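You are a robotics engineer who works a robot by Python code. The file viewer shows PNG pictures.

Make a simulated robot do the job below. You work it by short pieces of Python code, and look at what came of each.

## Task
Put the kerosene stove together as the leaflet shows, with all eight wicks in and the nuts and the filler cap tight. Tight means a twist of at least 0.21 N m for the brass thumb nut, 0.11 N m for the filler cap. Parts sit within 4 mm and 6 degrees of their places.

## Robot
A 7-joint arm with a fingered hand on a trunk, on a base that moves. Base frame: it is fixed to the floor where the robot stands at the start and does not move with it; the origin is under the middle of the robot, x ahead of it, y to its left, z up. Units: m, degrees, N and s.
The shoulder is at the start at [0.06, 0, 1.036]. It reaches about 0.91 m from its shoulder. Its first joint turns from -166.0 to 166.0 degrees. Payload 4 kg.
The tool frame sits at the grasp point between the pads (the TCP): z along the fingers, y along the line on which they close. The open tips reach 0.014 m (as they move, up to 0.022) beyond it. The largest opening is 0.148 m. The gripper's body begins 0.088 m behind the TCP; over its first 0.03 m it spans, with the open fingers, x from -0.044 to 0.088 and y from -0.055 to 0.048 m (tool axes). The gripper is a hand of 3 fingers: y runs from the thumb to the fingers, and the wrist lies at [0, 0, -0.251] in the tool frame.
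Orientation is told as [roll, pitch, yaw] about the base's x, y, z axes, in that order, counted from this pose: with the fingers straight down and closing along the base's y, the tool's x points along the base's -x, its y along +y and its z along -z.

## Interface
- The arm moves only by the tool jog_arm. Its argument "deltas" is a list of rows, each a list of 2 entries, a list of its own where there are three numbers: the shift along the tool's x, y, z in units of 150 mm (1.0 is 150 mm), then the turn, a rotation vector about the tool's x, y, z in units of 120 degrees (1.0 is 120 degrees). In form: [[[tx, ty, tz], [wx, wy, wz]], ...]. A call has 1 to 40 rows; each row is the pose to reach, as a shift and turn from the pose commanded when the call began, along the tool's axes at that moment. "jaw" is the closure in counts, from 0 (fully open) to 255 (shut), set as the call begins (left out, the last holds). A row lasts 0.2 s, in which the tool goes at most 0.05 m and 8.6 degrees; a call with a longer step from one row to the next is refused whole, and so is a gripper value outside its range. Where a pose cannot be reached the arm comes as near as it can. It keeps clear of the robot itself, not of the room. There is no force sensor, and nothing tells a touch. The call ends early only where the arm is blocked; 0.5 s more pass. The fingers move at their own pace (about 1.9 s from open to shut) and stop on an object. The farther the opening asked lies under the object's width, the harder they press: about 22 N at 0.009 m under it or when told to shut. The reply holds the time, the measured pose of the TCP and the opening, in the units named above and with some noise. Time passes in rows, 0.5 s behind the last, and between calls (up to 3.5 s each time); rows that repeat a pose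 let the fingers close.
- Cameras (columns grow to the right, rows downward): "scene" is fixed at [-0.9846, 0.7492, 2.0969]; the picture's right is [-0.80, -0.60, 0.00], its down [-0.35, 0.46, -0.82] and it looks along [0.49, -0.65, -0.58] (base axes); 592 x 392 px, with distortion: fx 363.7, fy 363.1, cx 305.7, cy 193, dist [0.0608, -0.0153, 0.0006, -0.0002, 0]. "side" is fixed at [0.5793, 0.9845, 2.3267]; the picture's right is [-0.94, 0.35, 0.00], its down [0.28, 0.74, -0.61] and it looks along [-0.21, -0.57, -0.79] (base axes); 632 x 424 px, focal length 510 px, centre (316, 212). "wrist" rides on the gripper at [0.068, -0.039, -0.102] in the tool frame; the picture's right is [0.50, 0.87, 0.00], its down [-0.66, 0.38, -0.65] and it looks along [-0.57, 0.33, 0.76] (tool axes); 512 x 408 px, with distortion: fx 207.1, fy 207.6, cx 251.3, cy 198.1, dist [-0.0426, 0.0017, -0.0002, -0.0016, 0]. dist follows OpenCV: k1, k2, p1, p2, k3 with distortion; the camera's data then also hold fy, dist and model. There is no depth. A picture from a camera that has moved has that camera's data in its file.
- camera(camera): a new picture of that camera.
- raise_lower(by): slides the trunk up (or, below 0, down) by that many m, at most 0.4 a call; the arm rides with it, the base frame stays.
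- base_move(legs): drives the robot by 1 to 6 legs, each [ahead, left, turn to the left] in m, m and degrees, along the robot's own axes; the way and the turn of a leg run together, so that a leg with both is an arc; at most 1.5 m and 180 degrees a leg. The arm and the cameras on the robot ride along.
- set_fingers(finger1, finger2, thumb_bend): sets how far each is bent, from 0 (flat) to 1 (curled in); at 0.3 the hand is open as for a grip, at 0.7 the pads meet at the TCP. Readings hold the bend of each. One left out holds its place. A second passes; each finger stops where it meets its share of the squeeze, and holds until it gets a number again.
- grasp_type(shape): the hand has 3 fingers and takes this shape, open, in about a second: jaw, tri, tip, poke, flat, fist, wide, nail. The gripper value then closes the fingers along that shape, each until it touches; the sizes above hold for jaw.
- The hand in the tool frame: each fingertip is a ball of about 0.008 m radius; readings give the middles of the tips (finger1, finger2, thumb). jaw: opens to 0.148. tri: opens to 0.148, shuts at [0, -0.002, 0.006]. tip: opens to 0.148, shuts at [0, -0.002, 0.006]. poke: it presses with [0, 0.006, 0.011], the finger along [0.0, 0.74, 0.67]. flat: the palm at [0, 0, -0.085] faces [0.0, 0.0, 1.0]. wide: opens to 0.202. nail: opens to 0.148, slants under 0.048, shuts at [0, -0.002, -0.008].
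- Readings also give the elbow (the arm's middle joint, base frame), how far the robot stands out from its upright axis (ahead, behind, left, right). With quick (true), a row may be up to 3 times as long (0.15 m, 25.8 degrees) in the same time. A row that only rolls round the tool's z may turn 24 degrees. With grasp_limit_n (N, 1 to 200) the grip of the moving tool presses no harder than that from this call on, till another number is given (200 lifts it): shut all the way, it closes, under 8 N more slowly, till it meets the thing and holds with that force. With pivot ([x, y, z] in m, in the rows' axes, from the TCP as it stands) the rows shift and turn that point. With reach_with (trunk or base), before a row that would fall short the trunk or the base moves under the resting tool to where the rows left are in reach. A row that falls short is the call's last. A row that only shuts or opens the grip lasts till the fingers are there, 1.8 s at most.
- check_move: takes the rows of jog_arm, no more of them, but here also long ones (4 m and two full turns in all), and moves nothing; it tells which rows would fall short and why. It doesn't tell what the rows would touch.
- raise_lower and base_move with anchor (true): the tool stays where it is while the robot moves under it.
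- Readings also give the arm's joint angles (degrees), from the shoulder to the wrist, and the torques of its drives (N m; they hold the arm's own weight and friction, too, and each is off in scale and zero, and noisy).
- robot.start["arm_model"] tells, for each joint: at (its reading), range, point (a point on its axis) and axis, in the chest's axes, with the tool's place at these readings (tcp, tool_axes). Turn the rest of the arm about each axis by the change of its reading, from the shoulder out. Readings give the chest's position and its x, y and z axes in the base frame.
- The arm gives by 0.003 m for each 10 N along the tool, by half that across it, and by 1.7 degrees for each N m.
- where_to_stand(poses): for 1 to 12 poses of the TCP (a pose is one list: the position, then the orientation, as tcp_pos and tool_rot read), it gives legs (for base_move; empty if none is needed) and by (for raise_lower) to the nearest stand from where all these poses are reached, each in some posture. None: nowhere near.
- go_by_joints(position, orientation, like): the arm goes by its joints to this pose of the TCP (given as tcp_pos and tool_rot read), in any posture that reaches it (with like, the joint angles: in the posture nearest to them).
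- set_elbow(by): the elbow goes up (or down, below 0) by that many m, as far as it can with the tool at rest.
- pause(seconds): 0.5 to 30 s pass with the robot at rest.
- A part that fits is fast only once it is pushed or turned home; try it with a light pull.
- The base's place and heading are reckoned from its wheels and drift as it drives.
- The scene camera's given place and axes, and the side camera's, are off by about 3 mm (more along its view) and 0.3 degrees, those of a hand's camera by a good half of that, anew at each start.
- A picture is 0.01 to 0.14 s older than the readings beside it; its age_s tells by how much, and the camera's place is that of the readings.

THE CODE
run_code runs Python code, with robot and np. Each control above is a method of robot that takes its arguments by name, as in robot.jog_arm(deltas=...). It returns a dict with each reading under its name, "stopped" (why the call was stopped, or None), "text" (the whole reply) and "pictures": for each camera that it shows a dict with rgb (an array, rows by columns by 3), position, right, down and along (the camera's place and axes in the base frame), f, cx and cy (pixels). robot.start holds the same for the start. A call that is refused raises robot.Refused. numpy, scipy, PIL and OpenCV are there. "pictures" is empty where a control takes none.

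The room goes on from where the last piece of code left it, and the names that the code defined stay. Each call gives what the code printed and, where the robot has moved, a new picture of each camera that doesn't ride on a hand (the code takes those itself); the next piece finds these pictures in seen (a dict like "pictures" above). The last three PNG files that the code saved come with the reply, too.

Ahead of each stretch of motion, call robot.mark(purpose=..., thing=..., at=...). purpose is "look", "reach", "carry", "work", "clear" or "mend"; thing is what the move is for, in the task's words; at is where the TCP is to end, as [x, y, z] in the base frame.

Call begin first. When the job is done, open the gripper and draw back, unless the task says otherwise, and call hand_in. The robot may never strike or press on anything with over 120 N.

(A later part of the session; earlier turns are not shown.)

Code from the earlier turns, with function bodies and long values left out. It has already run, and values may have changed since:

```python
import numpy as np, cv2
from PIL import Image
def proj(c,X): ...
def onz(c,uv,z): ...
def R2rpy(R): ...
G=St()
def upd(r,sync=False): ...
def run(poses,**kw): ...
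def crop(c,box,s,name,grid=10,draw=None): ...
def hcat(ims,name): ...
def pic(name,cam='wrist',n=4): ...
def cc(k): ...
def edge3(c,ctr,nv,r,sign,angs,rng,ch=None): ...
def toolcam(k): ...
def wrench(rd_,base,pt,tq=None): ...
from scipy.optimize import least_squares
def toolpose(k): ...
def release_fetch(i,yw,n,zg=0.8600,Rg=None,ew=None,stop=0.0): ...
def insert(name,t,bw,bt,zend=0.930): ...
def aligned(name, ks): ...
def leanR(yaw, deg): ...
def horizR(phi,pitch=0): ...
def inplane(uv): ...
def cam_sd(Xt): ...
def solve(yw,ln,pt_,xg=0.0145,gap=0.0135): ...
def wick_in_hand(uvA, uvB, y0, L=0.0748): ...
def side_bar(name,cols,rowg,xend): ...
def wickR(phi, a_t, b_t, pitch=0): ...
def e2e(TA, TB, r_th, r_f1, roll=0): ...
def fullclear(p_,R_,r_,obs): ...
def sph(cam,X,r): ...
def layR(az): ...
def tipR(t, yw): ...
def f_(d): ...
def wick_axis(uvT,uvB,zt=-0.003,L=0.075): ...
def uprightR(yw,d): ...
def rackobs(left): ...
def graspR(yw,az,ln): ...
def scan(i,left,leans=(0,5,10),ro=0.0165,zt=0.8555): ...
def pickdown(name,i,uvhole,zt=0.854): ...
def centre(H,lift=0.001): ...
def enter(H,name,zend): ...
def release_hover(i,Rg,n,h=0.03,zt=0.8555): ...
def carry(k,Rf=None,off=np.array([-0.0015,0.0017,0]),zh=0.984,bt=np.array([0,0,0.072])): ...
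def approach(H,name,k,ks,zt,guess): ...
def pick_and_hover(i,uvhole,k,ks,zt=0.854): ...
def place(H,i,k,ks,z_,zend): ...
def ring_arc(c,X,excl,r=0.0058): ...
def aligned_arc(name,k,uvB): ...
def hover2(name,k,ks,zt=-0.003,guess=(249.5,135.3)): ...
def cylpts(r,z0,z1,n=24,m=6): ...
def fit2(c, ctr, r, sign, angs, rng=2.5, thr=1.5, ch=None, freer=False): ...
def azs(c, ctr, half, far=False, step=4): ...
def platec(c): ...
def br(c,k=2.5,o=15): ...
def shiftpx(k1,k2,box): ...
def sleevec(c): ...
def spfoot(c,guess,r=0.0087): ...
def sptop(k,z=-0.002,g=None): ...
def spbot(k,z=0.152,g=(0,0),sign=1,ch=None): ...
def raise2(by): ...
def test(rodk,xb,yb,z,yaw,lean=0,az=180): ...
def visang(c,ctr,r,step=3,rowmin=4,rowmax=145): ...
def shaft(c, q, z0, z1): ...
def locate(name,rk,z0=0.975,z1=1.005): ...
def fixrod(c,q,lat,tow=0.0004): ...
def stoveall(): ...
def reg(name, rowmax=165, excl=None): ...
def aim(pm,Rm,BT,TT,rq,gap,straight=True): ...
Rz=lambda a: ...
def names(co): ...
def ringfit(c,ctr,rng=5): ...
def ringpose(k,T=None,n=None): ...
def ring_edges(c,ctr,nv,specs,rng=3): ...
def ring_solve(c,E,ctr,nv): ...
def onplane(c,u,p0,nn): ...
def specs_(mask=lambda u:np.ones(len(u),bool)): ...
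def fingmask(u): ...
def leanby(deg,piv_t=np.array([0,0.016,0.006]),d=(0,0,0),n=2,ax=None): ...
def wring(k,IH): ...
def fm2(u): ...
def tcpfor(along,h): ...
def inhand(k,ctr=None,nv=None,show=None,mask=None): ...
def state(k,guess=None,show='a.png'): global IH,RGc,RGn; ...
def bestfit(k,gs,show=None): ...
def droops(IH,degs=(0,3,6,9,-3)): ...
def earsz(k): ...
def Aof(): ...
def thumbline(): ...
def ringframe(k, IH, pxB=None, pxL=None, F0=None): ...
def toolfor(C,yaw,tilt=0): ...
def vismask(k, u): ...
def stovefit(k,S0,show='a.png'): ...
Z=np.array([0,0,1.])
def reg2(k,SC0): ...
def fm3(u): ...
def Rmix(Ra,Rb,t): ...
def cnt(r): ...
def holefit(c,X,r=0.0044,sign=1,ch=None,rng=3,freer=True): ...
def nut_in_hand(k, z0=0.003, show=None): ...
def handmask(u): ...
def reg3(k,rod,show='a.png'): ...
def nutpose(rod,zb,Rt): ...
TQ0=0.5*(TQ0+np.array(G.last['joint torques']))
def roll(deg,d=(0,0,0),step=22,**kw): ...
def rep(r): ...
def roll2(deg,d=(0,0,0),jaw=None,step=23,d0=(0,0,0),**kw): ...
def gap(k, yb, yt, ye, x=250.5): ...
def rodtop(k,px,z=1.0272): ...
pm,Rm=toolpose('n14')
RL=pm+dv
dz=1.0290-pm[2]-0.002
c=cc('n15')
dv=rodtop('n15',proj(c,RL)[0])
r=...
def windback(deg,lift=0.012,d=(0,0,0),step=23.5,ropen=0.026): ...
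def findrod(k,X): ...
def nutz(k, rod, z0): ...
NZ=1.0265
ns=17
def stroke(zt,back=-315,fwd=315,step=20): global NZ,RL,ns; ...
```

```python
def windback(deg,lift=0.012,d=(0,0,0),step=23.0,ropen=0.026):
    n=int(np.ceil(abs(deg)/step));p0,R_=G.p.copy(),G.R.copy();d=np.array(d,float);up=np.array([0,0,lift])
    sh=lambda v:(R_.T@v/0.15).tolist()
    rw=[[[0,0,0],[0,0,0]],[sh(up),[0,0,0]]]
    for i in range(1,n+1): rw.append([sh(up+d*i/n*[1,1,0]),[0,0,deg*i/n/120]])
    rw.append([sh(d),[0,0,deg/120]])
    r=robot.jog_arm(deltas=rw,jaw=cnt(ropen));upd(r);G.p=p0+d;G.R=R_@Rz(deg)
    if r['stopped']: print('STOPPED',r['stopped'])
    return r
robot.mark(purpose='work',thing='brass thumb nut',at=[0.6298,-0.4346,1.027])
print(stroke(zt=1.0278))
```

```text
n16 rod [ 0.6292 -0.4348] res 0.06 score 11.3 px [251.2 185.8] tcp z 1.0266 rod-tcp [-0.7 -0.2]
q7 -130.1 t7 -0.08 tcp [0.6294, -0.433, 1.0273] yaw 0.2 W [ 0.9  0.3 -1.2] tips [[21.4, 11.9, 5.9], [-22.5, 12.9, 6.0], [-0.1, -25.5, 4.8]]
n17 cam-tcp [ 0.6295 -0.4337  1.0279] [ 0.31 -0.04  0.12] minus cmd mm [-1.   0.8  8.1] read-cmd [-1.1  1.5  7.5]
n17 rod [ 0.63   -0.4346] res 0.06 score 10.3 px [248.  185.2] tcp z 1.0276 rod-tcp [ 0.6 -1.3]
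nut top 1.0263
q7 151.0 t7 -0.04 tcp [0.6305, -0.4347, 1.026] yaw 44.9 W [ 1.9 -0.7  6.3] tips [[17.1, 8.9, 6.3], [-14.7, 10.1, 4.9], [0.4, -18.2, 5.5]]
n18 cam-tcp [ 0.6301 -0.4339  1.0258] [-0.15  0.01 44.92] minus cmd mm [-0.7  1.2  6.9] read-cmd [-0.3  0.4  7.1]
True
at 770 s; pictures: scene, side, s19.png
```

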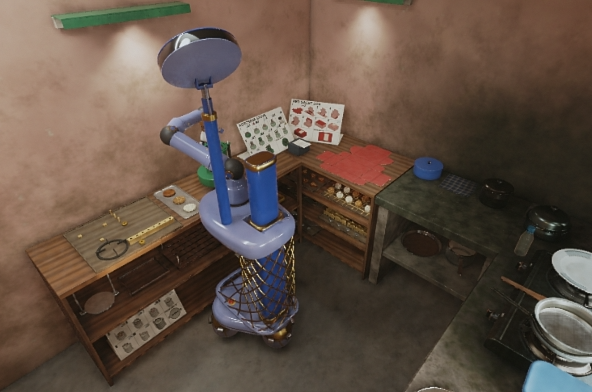

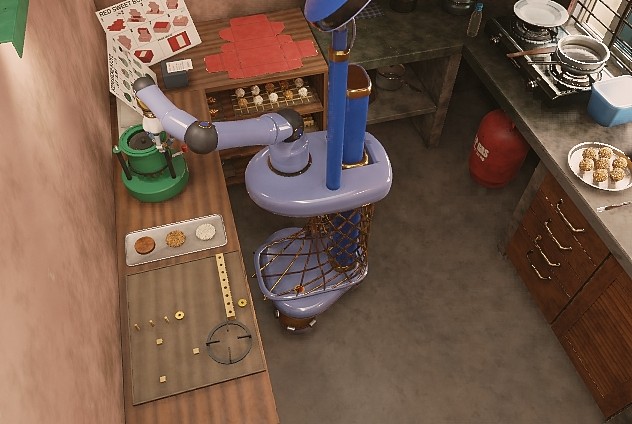

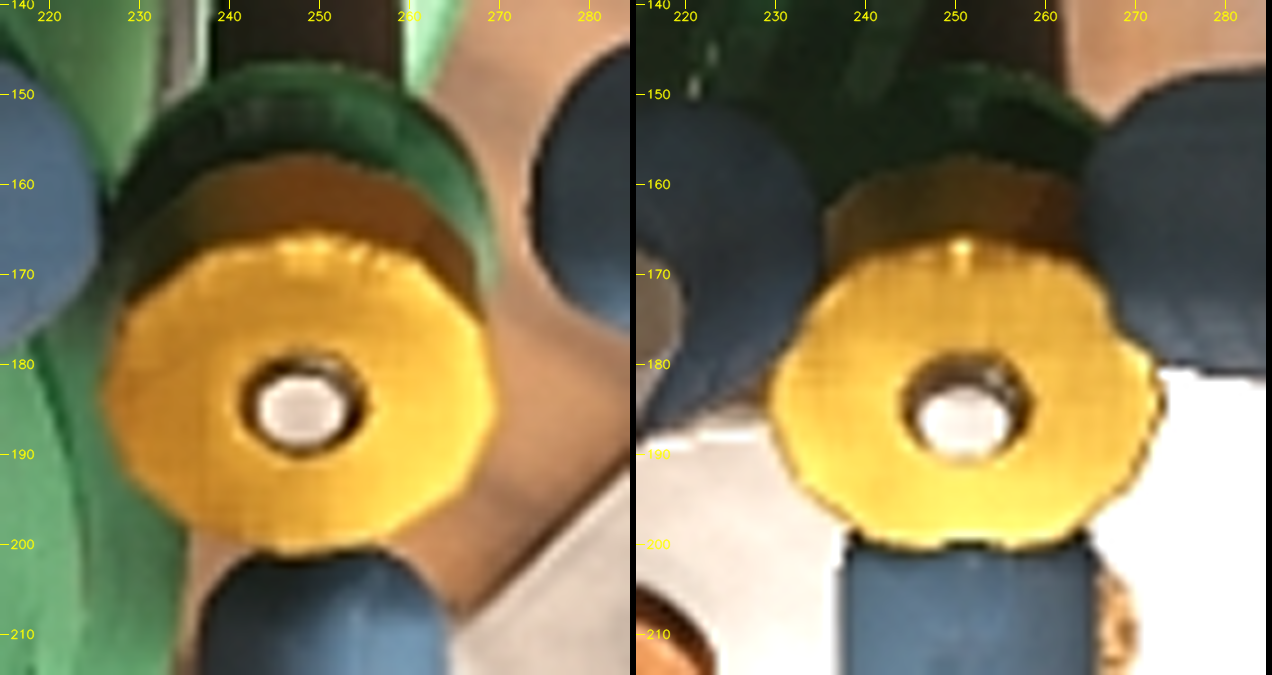

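```python
print(stroke(zt=1.0280))
```

```text
n18 rod [ 0.6297 -0.4346] res 0.07 score 9.2 px [251.  186.4] tcp z 1.0259 rod-tcp [-0.6 -0.3]
q7 -129.8 t7 -0.06 tcp [0.6282, -0.434, 1.0291] yaw -0.1 W [ 0.9  0.5 -1.1] tips [[22.6, 12.1, 6.2], [-22.2, 13.1, 4.6], [-0.3, -25.7, 5.5]]
n19 cam-tcp [ 0.6292 -0.4352  1.0288] [-0.15 -0.05 -0.08] minus cmd mm [-1.6 -0.   8.4] read-cmd [-2.6  1.1  8.8]
n19 rod [ 0.6292 -0.4346] res 0.07 score 7.6 px [249.9 184.5] tcp z 1.0289 rod-tcp [0.5 0. ]
nut top 1.0253
q7 150.8 t7 -0.06 tcp [0.6294, -0.437, 1.0271] yaw 44.7 W [1.6 3.  5.7] tips [[16.0, 8.1, 6.1], [-16.1, 10.3, 5.2], [-1.0, -17.9, 4.8]]
n20 cam-tcp [ 0.627  -0.4363  1.0276] [-0.08 -0.16 44.77] minus cmd mm [-4.  -1.2  8.2] read-cmd [-1.6 -1.9  7.7]
True
at 780 s; pictures: scene, side, s21.png
```

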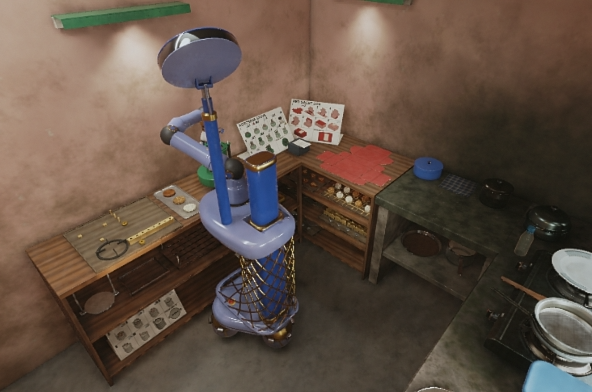

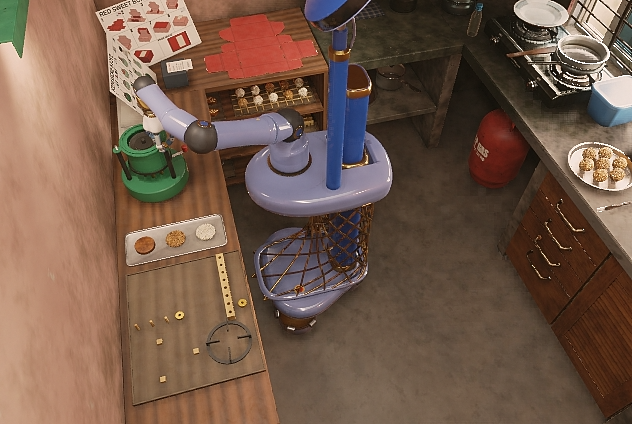

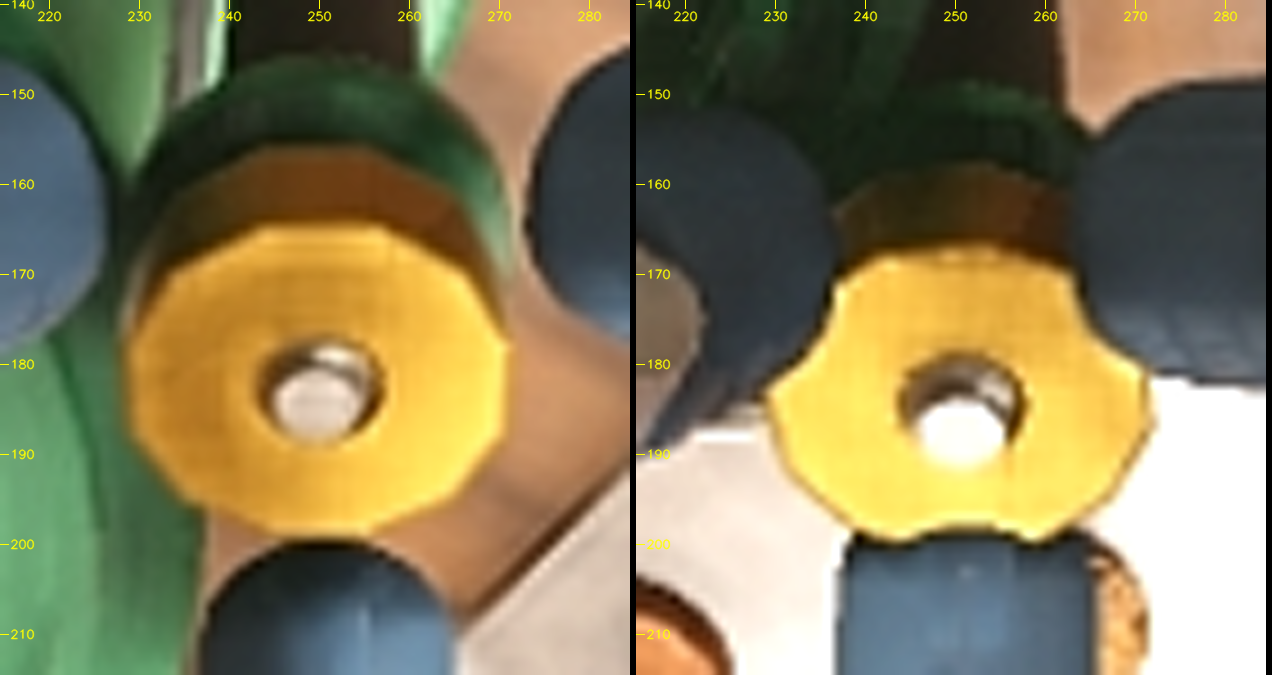

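```python
findrod('n20',RL)
pic('n20b')
findrod('n20b',RL)
hcat([crop(br(toolcam(q),1.3,5),(0,0,512,408),1.9,None,grid=0) for q in ('n18','n20')],'a.png')
a=G.pics['n18']['rgb'].astype(float).mean(2);b=G.pics['n20']['rgb'].astype(float).mean(2)
Image.fromarray(np.clip(128+2*(b-a),0,255).astype(np.uint8)).resize((1024,816)).save('b.png')
```

```text
n20 rod [ 0.6283 -0.4349] res 0.06 score 8.4 px [250.7 187.7] tcp z 1.0274 rod-tcp [0.1 1.7]
n20b cam-tcp [ 0.627  -0.4363  1.0276] [-0.08 -0.16 44.77] minus cmd mm [-4.  -1.2  8.2] read-cmd [-1.6 -1.9  7.7]
n20b rod [ 0.6283 -0.4349] res 0.09 score 8.7 px [250.7 187.7] tcp z 1.0274 rod-tcp [0.1 1.7]
at 780 s; pictures: a.png, b.png
```

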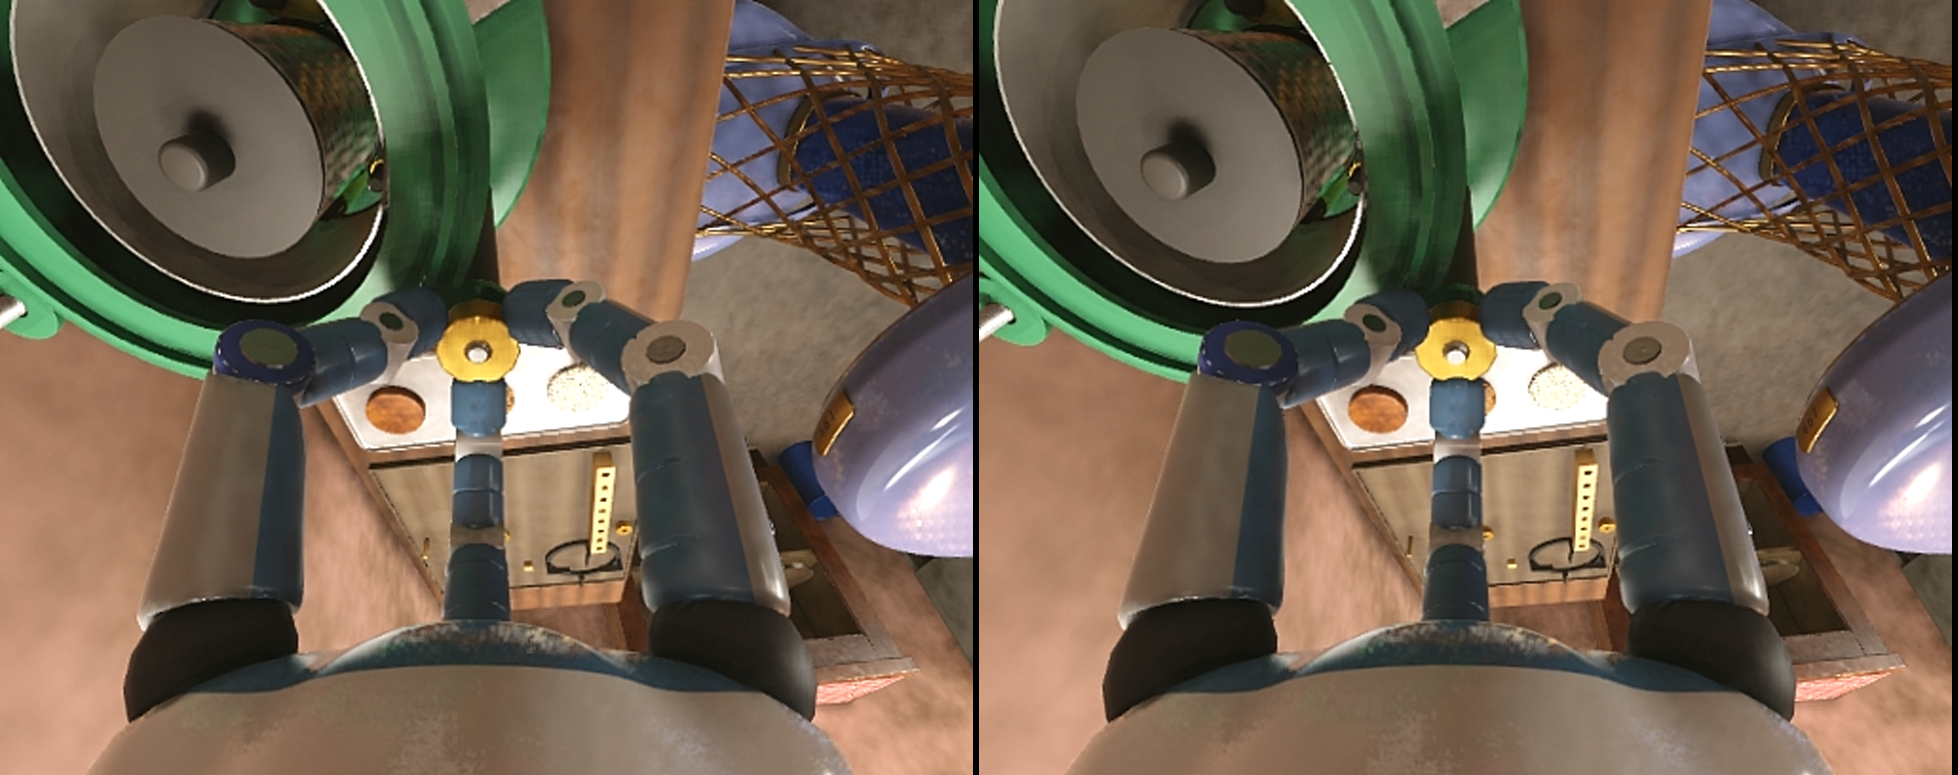

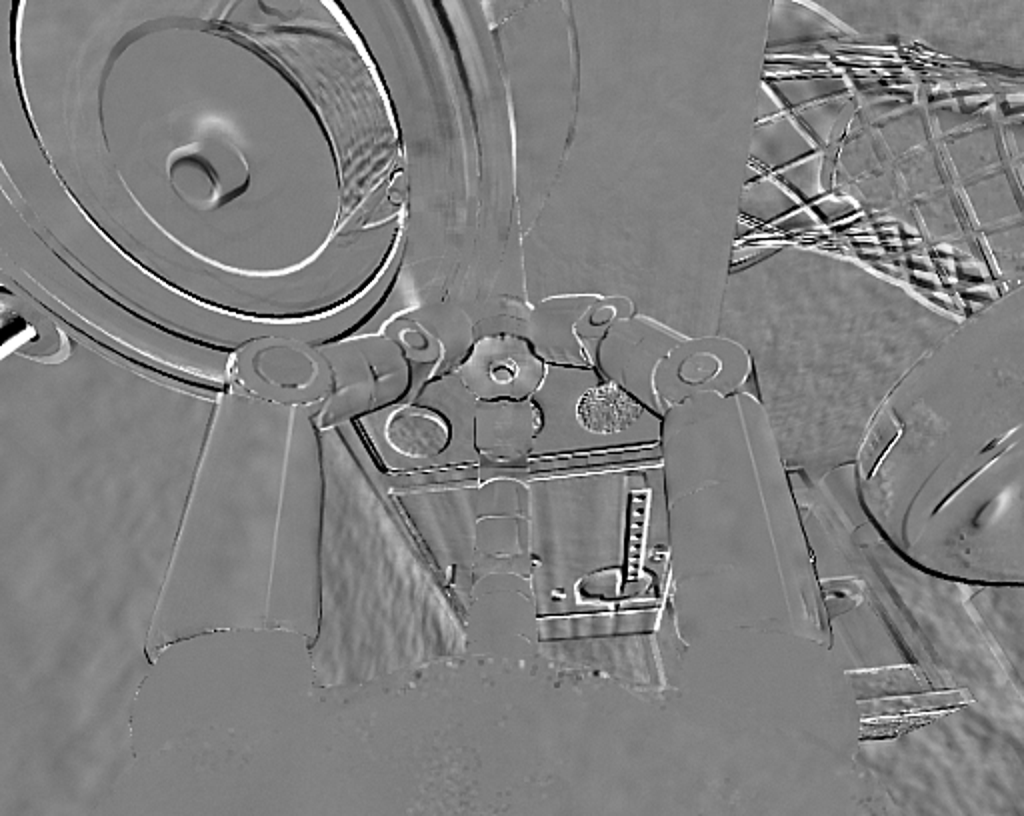

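```python
gap('n17',156.8,165.5,146.3,248);gap('n19',155.7,164.3,145.3,250)
print(stroke(zt=1.0275))
```

```text
n17 nut height 10.1 gap 11.3 top z(tool) 1.8
n19 nut height 10.1 gap 11.3 top z(tool) 3.1
n20 rod [ 0.6283 -0.4349] res 0.06 score 8.4 px [250.7 187.7] tcp z 1.0274 rod-tcp [0.1 1.7]
q7 -130.5 t7 -0.03 tcp [0.6301, -0.4364, 1.028] yaw 0.3 W [ 0.2  1.  -3.2] tips [[23.4, 12.8, 5.8], [-21.8, 13.1, 4.5], [-0.4, -24.3, 5.2]]
n21 cam-tcp [ 0.6288 -0.4351  1.0279] [-0.12  0.14  0.37] minus cmd mm [-2.2  0.   9. ] read-cmd [-0.9 -1.3  9.1]
n21 rod [ 0.6268 -0.4348] res 0.27 score 6.9 px [253.6 182.7] tcp z 1.0279 rod-tcp [-2.6  0.9]
nut top 1.0274
q7 150.6 t7 0.08 tcp [0.6286, -0.4351, 1.0265] yaw 45.1 W [-0.9  2.2  3.3] tips [[17.2, 6.9, 5.0], [-16.6, 7.8, 5.5], [-0.6, -19.1, 4.5]]
n22 cam-tcp [ 0.6285 -0.4353  1.026 ] [ 0.2  -0.25 45.23] minus cmd mm [-1.3 -0.6  8. ] read-cmd [-1.1 -0.4  8.5]
False
at 789 s; pictures: scene, side, s23.png
```

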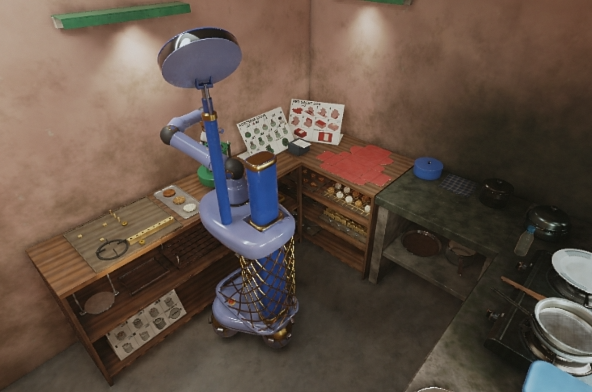

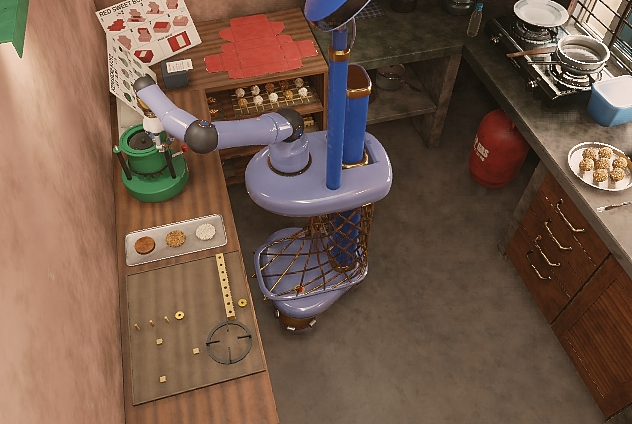

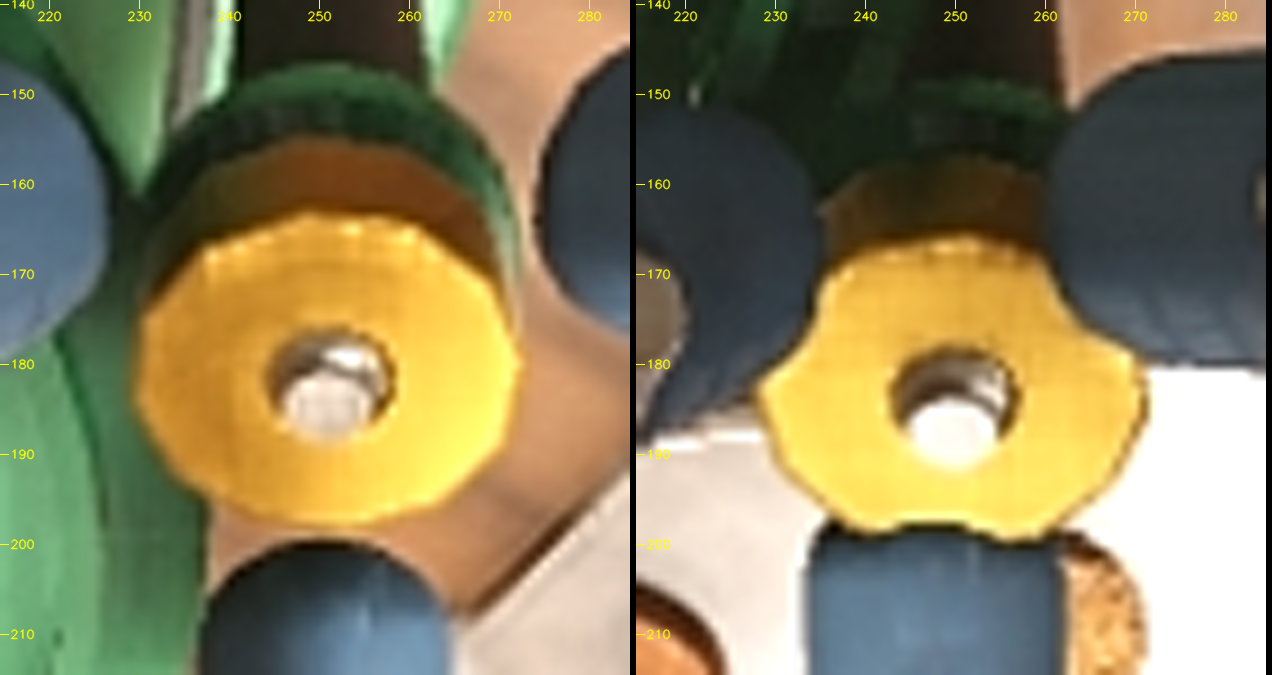

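```python
gap('n21',155,163.2,150,251);gap('n22',156.5,165.8,151.5,250)
def t7avg(n=4):
    T=[];F=[]
    for i in range(n):
        r=robot.pause(seconds=0.5);upd(r);T.append(r['joint torques']);F.append(r['fingertips'])
    T=np.array(T);print('t7',T[:,6],'mean',T[:,6].mean().round(3),'W',wrench(r,TQ0,np.array(r['tcp_pos']),T.mean(0)).round(2),'tips',(np.mean(F,0)*1e3).round(1).tolist(),'q7',r['joint angles'][6],'yaw',r['tool_rot'][2]);return T[:,6].mean()
for i in range(3):
    r=robot.camera(camera='wrist');print(r['clock'],r['joint torques'],r['fingertips'])
hcat([crop(br(toolcam(q),2.5,5),(215,135,285,215),9,None,grid=10) for q in ('n19','n21','n22')],'a.png')
```

```text
n21 nut height 9.8 gap 3.9 top z(tool) 4.3
n22 nut height 10.8 gap 3.8 top z(tool) 1.4
Traceback (most recent call last):
  File "code349", line 8, in <module>
    r=robot.camera(camera='wrist');print(r['clock'],r['joint torques'],r['fingertips'])
                                         ~^^^^^^^^^
KeyError: 'clock'
at 789 s; pictures: none, as the robot has not moved
```

```python
t7avg(3)
hcat([crop(br(toolcam(q),2.5,5),(215,135,285,215),9,None,grid=10) for q in ('n19','n21','n22')],'a.png')
```

```text
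t7 [0.09 0.12 0.13] mean 0.113 W [-0.92  3.1   4.26  0.01 -0.07 -0.18] tips [[16.7, 7.0, 4.9], [-16.6, 7.8, 5.5], [-0.6, -19.1, 4.5]] q7 150.6 yaw 45.1
at 790 s; pictures: scene, side, a.png
```

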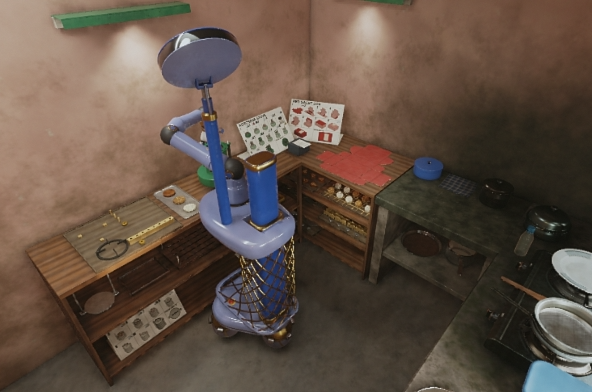

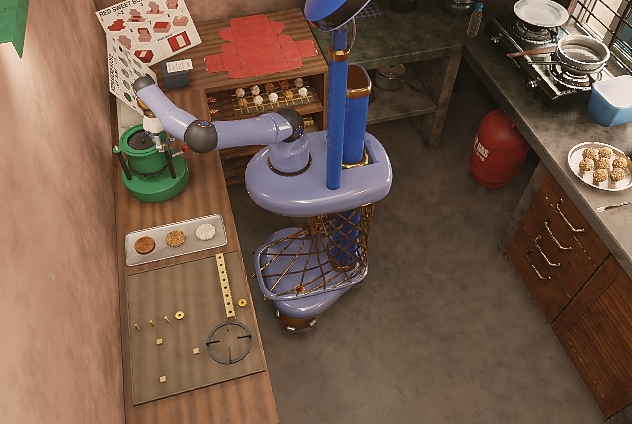

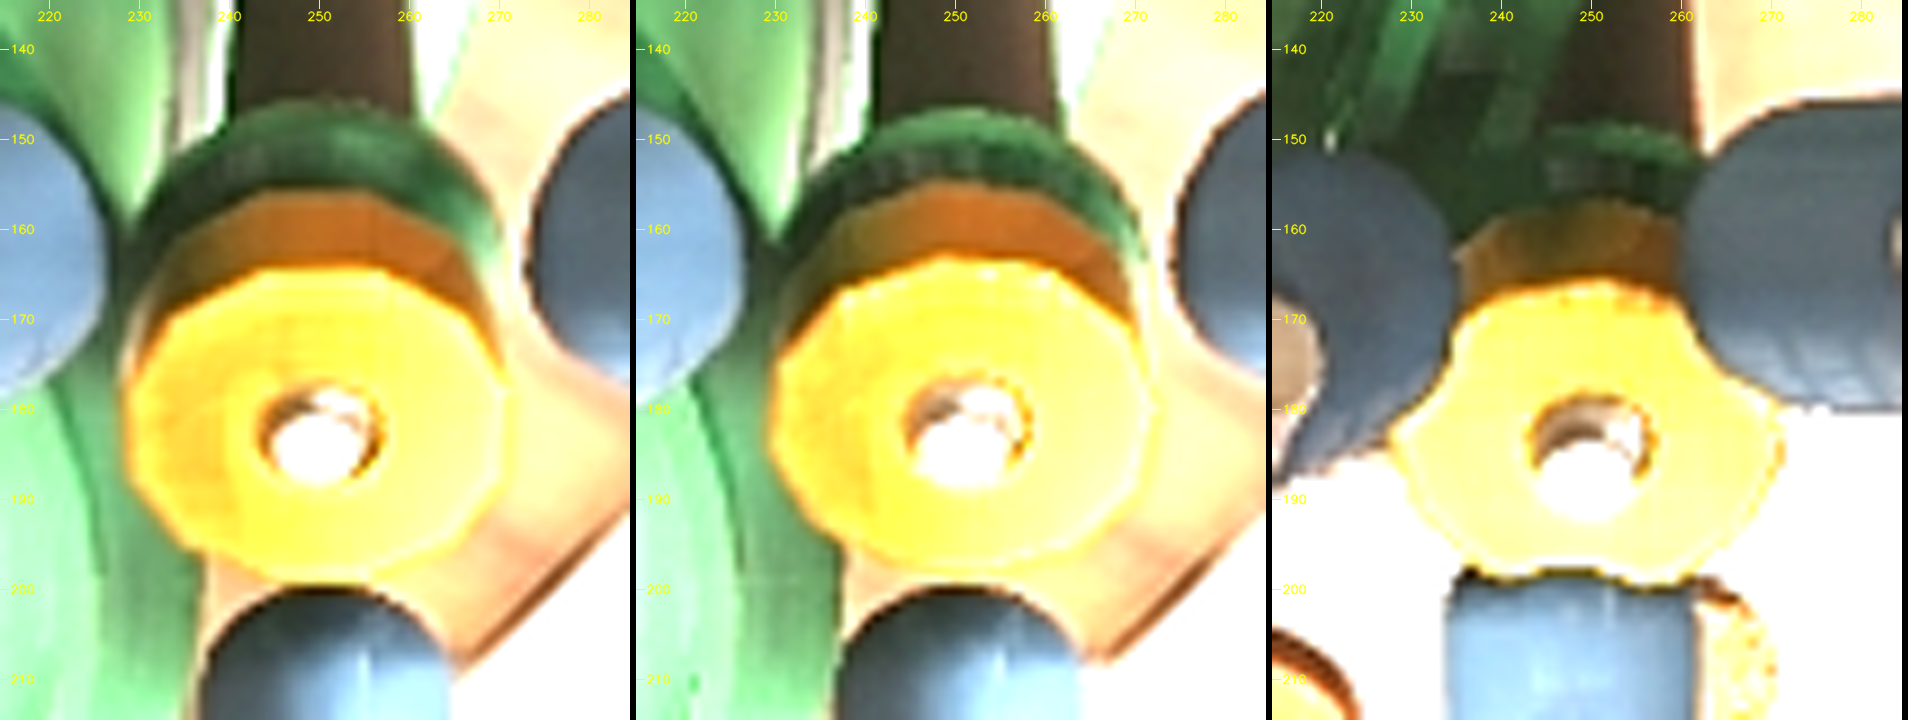

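```python
robot.mark(purpose='work',thing='brass thumb nut',at=[0.6290,-0.4348,1.026])
r=roll2(12,jaw=255,step=4,grasp_limit_n=200);rep(r)
t7avg(2);pic('n23');ns=24
hcat([crop(br(toolcam(q),1.3,5),(215,135,285,215),9,None,grid=10) for q in ('n21','n22','n23')],'a.png')
```

```text
q7 161.6 t7 0.14 tcp [0.6293, -0.4368, 1.0252] yaw 33.4 W [-1.7  4.3  4.5] tips [[16.8, 5.5, 5.1], [-14.8, 11.1, 4.8], [0.0, -17.3, 4.0]]
t7 [0.2  0.21] mean 0.205 W [-0.11  3.34  4.42  0.01 -0.07 -0.27] tips [[16.8, 5.4, 5.1], [-16.1, 10.4, 5.2], [0.0, -17.3, 4.0]] q7 161.6 yaw 33.4
n23 cam-tcp [ 0.6274 -0.4361  1.025 ] [ 0.08 -0.01 33.38] minus cmd mm [-2.3 -1.4  7. ] read-cmd [-0.7 -2.3  7.2]
at 793 s; pictures: scene, side, a.png
```

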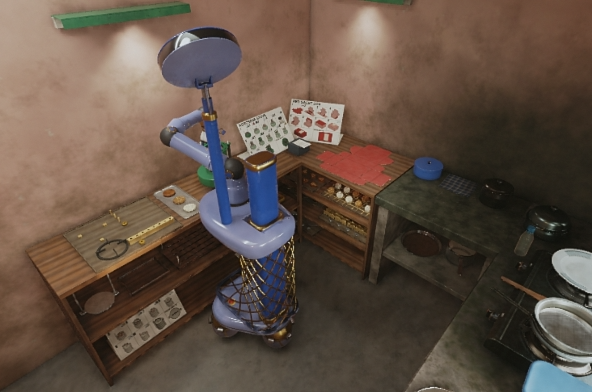

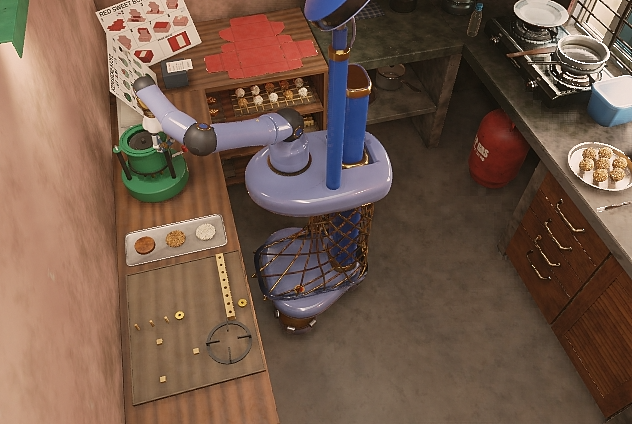

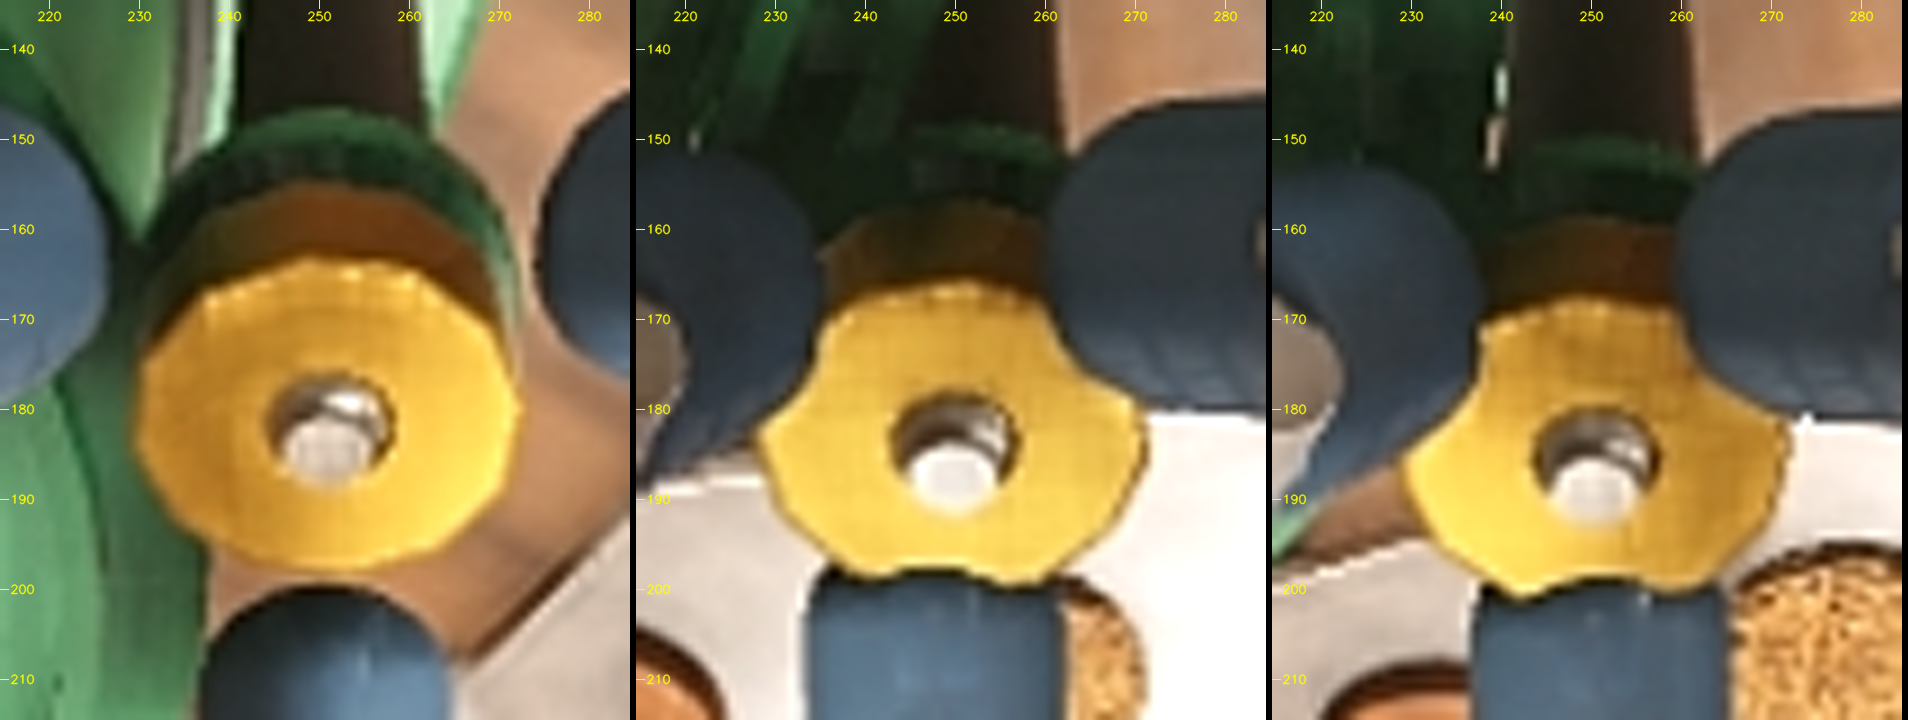

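```python
def findrod(k,X):
    # the rod's bright end: try several seeds, keep the roundest fit whose inside is pale (not brass)
    c=cc(k);X=np.array(X,float);best=None;im=c['rgb'].astype(float)
    for dx in (0,-1.2e-3,1.2e-3,-2.4e-3,2.4e-3):
        for dy in (0,-1.2e-3,1.2e-3,-2.4e-3,2.4e-3):
            try: s=fit2(c,X+[dx,dy,0],0.003,-1,np.arange(0,360,12.),rng=1.5,thr=4,ch=[0,0,1])
            except Exception: continue
            u,g=edge3(c,s[0],Z,0.003,-1,np.arange(0,360,12.),0.4,[0,0,1]);sc=np.mean(np.sqrt(np.clip(g,0,None)))
            if best is None or sc>best[0]: best=(sc,s)
    s=best[1];pm,Rm=toolpose(k)
    print(k,'rod',s[0][:2],'res',s[3],'score',round(best[0],1),'px',proj(c,s[0])[0].round(1),'tcp z',pm[2].round(4),'rod-tcp',((s[0]-pm)[:2]*1e3).round(1));return s[0],pm
RL=np.array([0.6292,-0.4347,1.0272])
for k in ('n17','n19','n21','n22','n23'): X,pm=findrod(k,RL);print('   nut top',nutz(k,X,1.024))
r=windback(-78,lift=0.008,ropen=0.0235,d=(0,0,-0.0003));rep(r);pic('n24');X,pm=findrod('n24',RL);print(nutz('n24',X,1.023))
crop(br(toolcam('n24'),1.3,5),(190,120,310,230),9,'a.png',grid=10);
```

```text
n17 rod [ 0.63   -0.4346] res 0.06 score 10.7 px [248.  185.2] tcp z 1.0276 rod-tcp [ 0.6 -1.3]
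   nut top 1.0263
n19 rod [ 0.6292 -0.4346] res 0.09 score 8.3 px [249.9 184.5] tcp z 1.0289 rod-tcp [0.5 0. ]
   nut top 1.0253
n21 rod [ 0.6293 -0.4354] res 0.09 score 7.6 px [250.9 185. ] tcp z 1.0279 rod-tcp [-0.2  0.4]
   nut top 1.0239
n22 rod [ 0.6288 -0.4344] res 0.1 score 8.9 px [250.  187.7] tcp z 1.0263 rod-tcp [0.3 0.8]
   nut top 1.0235
n23 rod [ 0.6287 -0.4355] res 0.1 score 8.2 px [250.2 189.3] tcp z 1.0251 rod-tcp [0.5 1.1]
   nut top 1.0237
q7 88.8 t7 -0.03 tcp [0.63, -0.4347, 1.0257] yaw 111.0 W [-1.1 -0.5  3.3] tips [[20.1, 11.8, 5.4], [-21.3, 12.1, 5.7], [0.7, -23.3, 6.1]]
n24 cam-tcp [ 0.6276 -0.4341  1.0257] [  0.04  -0.35 110.92] minus cmd mm [-2.2  0.6  8. ] read-cmd [ 0.3 -0.   8. ]
n24 rod [ 0.6278 -0.4347] res 0.07 score 8.1 px [251.6 188. ] tcp z 1.0257 rod-tcp [-1.  -0.3]
1.0236
at 795 s; pictures: scene, side, a.png
```

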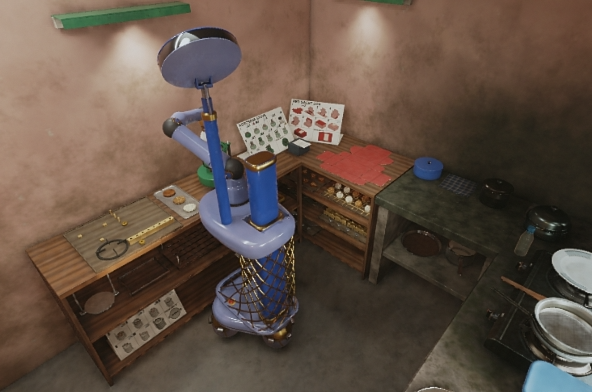

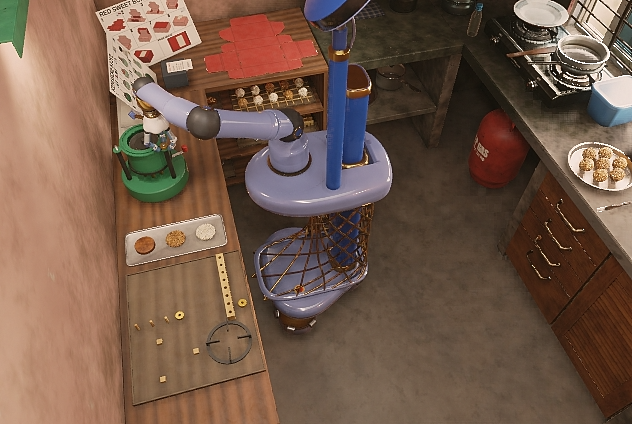

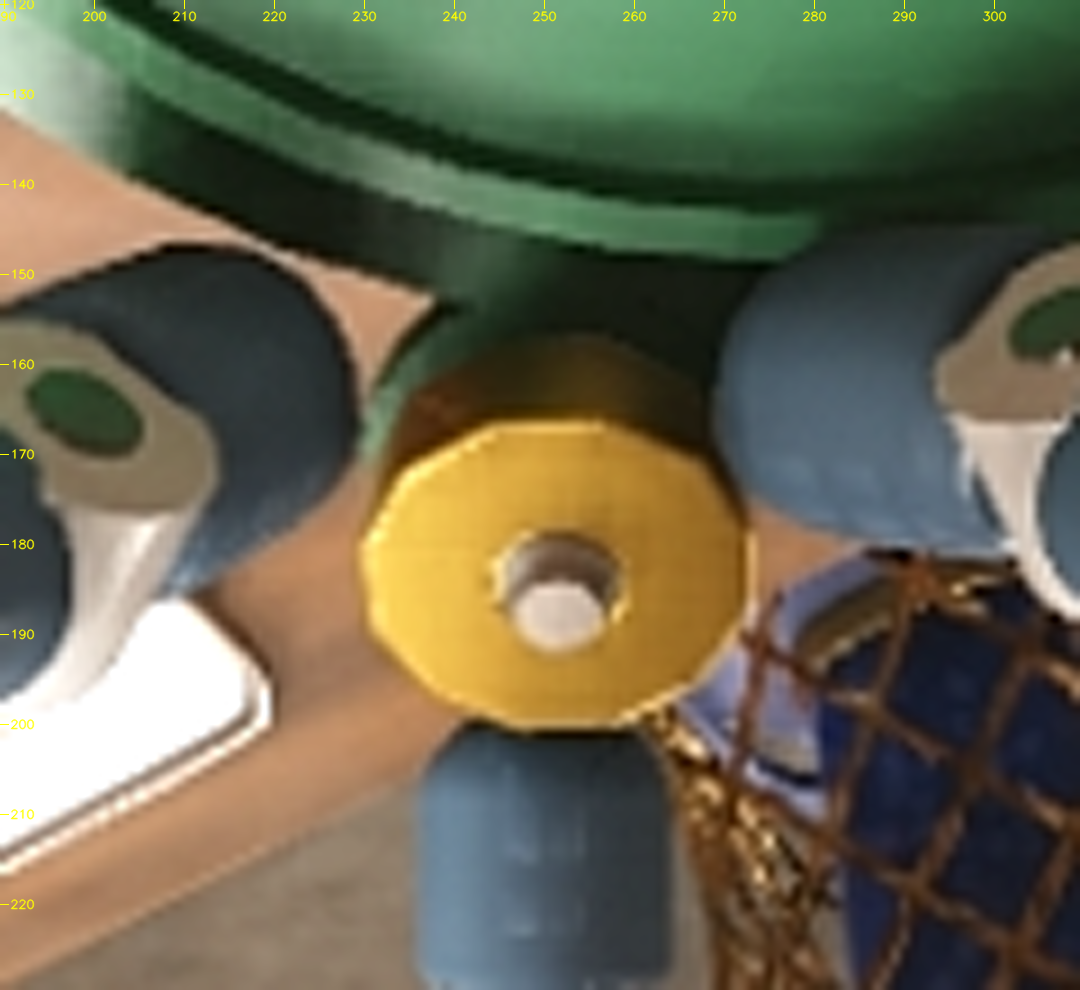

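```python
ns=25
r=roll2(24,jaw=255,step=6,d0=(-0.0004,-0.0001,-0.0007));rep(r)
t7avg(2);pic('n25');ns=26
hcat([crop(br(toolcam(q),1.3,5),(215,135,285,215),11,None,grid=10) for q in ('n24','n25')],'a.png')
```

```text
q7 111.0 t7 -0.03 tcp [0.6294, -0.4359, 1.024] yaw 87.1 W [-3.4 -0.   4.5] tips [[16.9, 4.5, 5.1], [-13.3, 12.5, 4.1], [0.3, -16.3, 4.8]]
t7 [-0.01  0.02] mean 0.005 W [-3.25  0.82  3.91  0.02 -0.05 -0.07] tips [[16.4, 5.2, 4.9], [-14.3, 11.8, 4.7], [0.3, -16.3, 4.8]] q7 110.8 yaw 87.3
n25 cam-tcp [ 0.6281 -0.4367  1.0258] [-0.11 -0.23 87.25] minus cmd mm [-1.2 -1.9  8.8] read-cmd [-0.  -1.6  7.1]
at 798 s; pictures: scene, side, a.png
```

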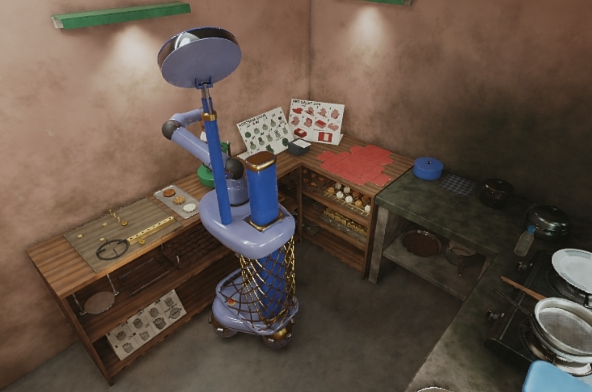

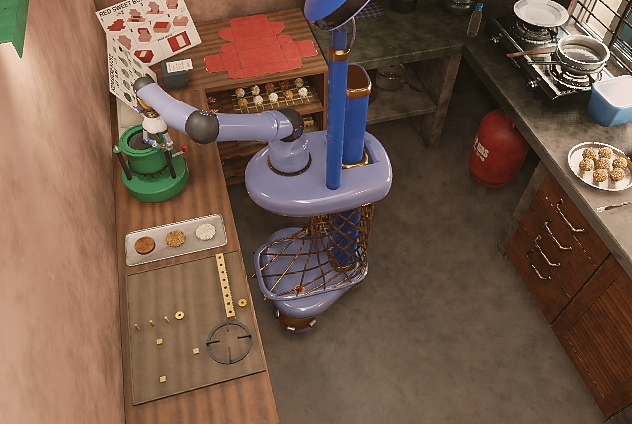

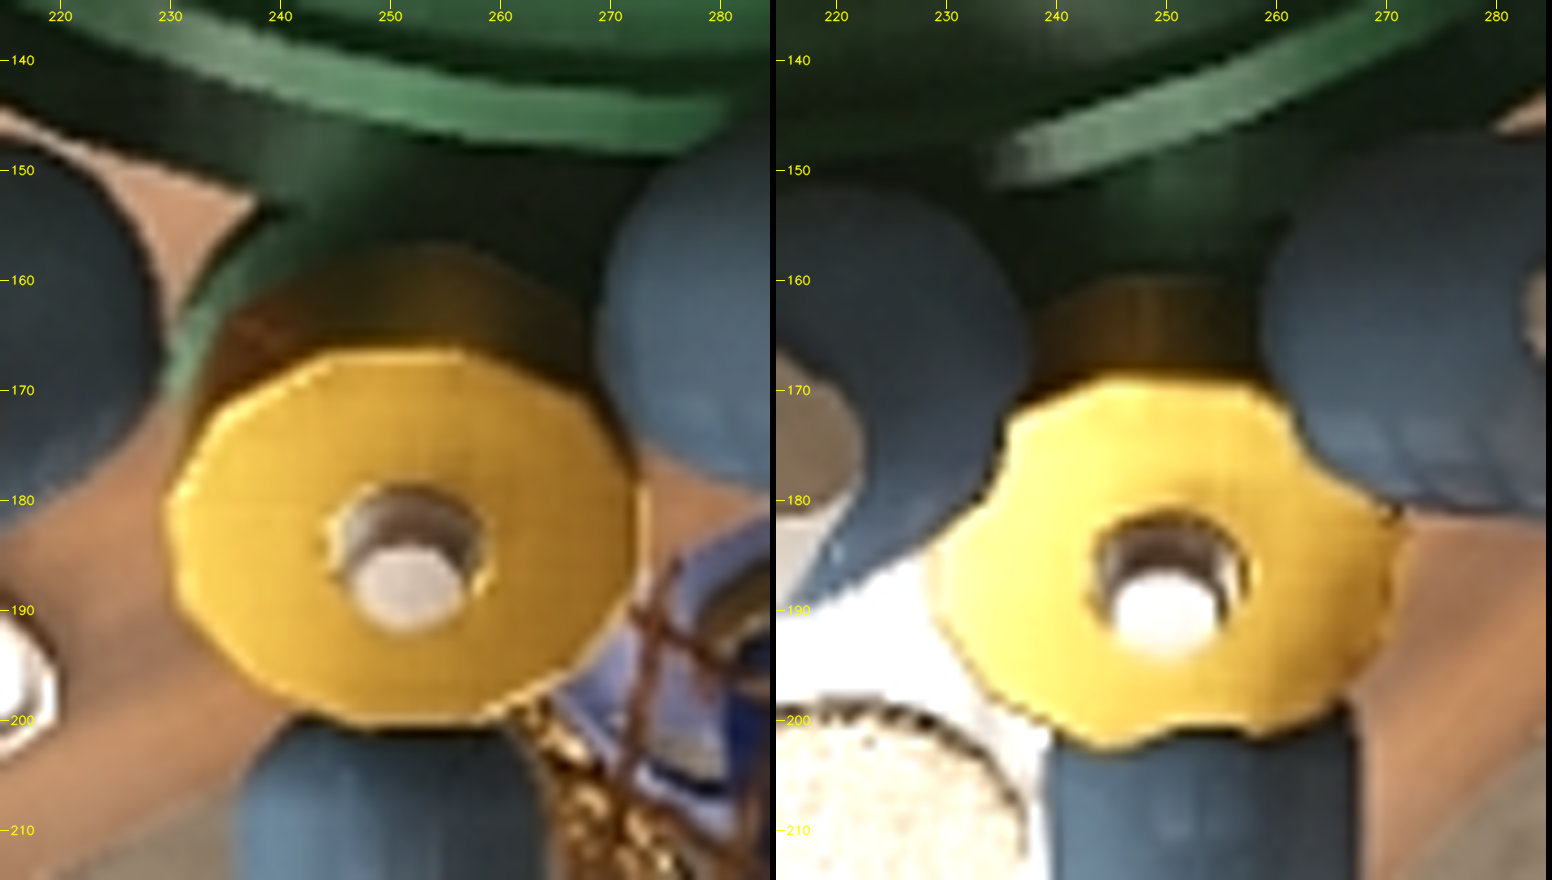

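```python
def nutang(k,rod,z,show=False,open_=False):
    # phase (mod 30) of the 12-sided nut in the base frame, from its top outline
    c=cc(k);ca=np.degrees(np.arctan2(*(c['position']-rod)[1::-1]))
    rel=np.r_[np.arange(-34,28,2.),np.arange(92,150,2.),np.arange(-150,-94,2.)] if not open_ else np.r_[np.arange(-165,166,2.)]
    A_=ca+rel;ctr=np.r_[rod[:2],z]
    im=c['rgb'].astype(float)
    # yellowness: high on brass top
    u1,g1=edge3(c,ctr,Z,0.0133,-1,A_,1.8,[0.5,1,-1.2])
    P=np.atleast_2d(onz(c,u1,z))[:,:2];ok=g1>6;P=P[ok]
    best=[]
    for t0 in np.arange(0,30,1.):
        def f(y):
            d=P-y[:2];th=np.degrees(np.arctan2(d[:,1],d[:,0]));return (np.linalg.norm(d,axis=1)*np.cos(np.radians((th-t0)%30-15))-y[2])/1e-4
        s=least_squares(f,[ctr[0],ctr[1],0.013],loss='cauchy',x_scale=1e-3);best.append((s.cost,t0,s.x))
    b=min(best,key=lambda x:x[0]);w=max(x[0] for x in best)
    print(k,'corner az',b[1],'cost',round(b[0],1),'worst',round(w,1),'n',len(P),'apothem',b[2][2].round(5),'yaw',R2rpy(toolpose(k)[1])[2].round(1));return b[1]
import io,contextlib
def quiet(f,*a,**k):
    with contextlib.redirect_stdout(io.StringIO()): return f(*a,**k)
for k,z,o in (('n17',1.0263,1),('n18',1.0255,0),('n19',1.0253,1),('n20',1.0245,0),('n21',1.0242,1),('n22',1.0236,0),('n23',1.0236,0),('n24',1.0236,1),('n25',1.0236,0)):
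    X,pm=quiet(findrod,k,RL);nutang(k,X,z,open_=o)
```

```text
n17 corner az 26.0 cost 94.9 worst 145.3 n 166 apothem 0.01334 yaw 0.2
n18 corner az 15.0 cost 31.0 worst 81.2 n 88 apothem 0.01294 yaw 44.9
n19 corner az 15.0 cost 65.4 worst 150.6 n 166 apothem 0.01333 yaw -0.1
n20 corner az 9.0 cost 27.2 worst 73.3 n 88 apothem 0.01298 yaw 44.7
n21 corner az 7.0 cost 81.4 worst 149.1 n 166 apothem 0.01325 yaw 0.3
n22 corner az 11.0 cost 43.7 worst 81.3 n 88 apothem 0.013 yaw 45.2
n23 corner az 8.0 cost 42.3 worst 82.1 n 88 apothem 0.01298 yaw 33.4
n24 corner az 9.0 cost 86.3 worst 154.9 n 166 apothem 0.01355 yaw 111.0
n25 corner az 9.0 cost 57.1 worst 88.7 n 88 apothem 0.01328 yaw 87.3
at 798 s; pictures: none, as the robot has not moved
```

```python
def stepturn(n,dg=5,stop=None):
    out=[]
    for i in range(n):
        r=roll2(dg,step=6);out.append(r['joint torques'][6])
        print('yaw',r['tool_rot'][2],'t7',r['joint torques'][6],'tips',(np.array(r['fingertips'])*1e3).round(1).tolist(),'W',wrench(r,TQ0,np.array(r['tcp_pos']))[:3].round(1))
        if stop and out[-1]>stop: break
    return out
stepturn(4,5,stop=0.2)
pic('n26');ns=27;X,pm=findrod('n26',RL);nutang('n26',X,1.0236)
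hcat([crop(br(toolcam(q),1.3,5),(215,135,285,215),11,None,grid=10) for q in ('n25','n26')],'a.png')
```

```text
yaw 82.6 t7 0.2 tips [[15.8, 5.1, 5.1], [-15.9, 9.8, 4.8], [0.3, -16.3, 4.8]] W [-3.2  1.9  5. ]
yaw 77.5 t7 0.24 tips [[13.8, 6.0, 5.5], [-16.5, 6.7, 5.2], [0.6, -15.8, 5.3]] W [-3.   4.   5.5]
n26 cam-tcp [ 0.6276 -0.437   1.0256] [-0.16 -0.14 77.43] minus cmd mm [-1.7 -2.3  8.6] read-cmd [-0.1 -2.1  7.1]
n26 rod [ 0.6287 -0.4341] res 0.11 score 8.9 px [248.3 191.5] tcp z 1.0248 rod-tcp [0.3 2.9]
n26 corner az 3.0 cost 57.4 worst 91.4 n 88 apothem 0.01301 yaw 77.5
at 799 s; pictures: scene, side, a.png
```

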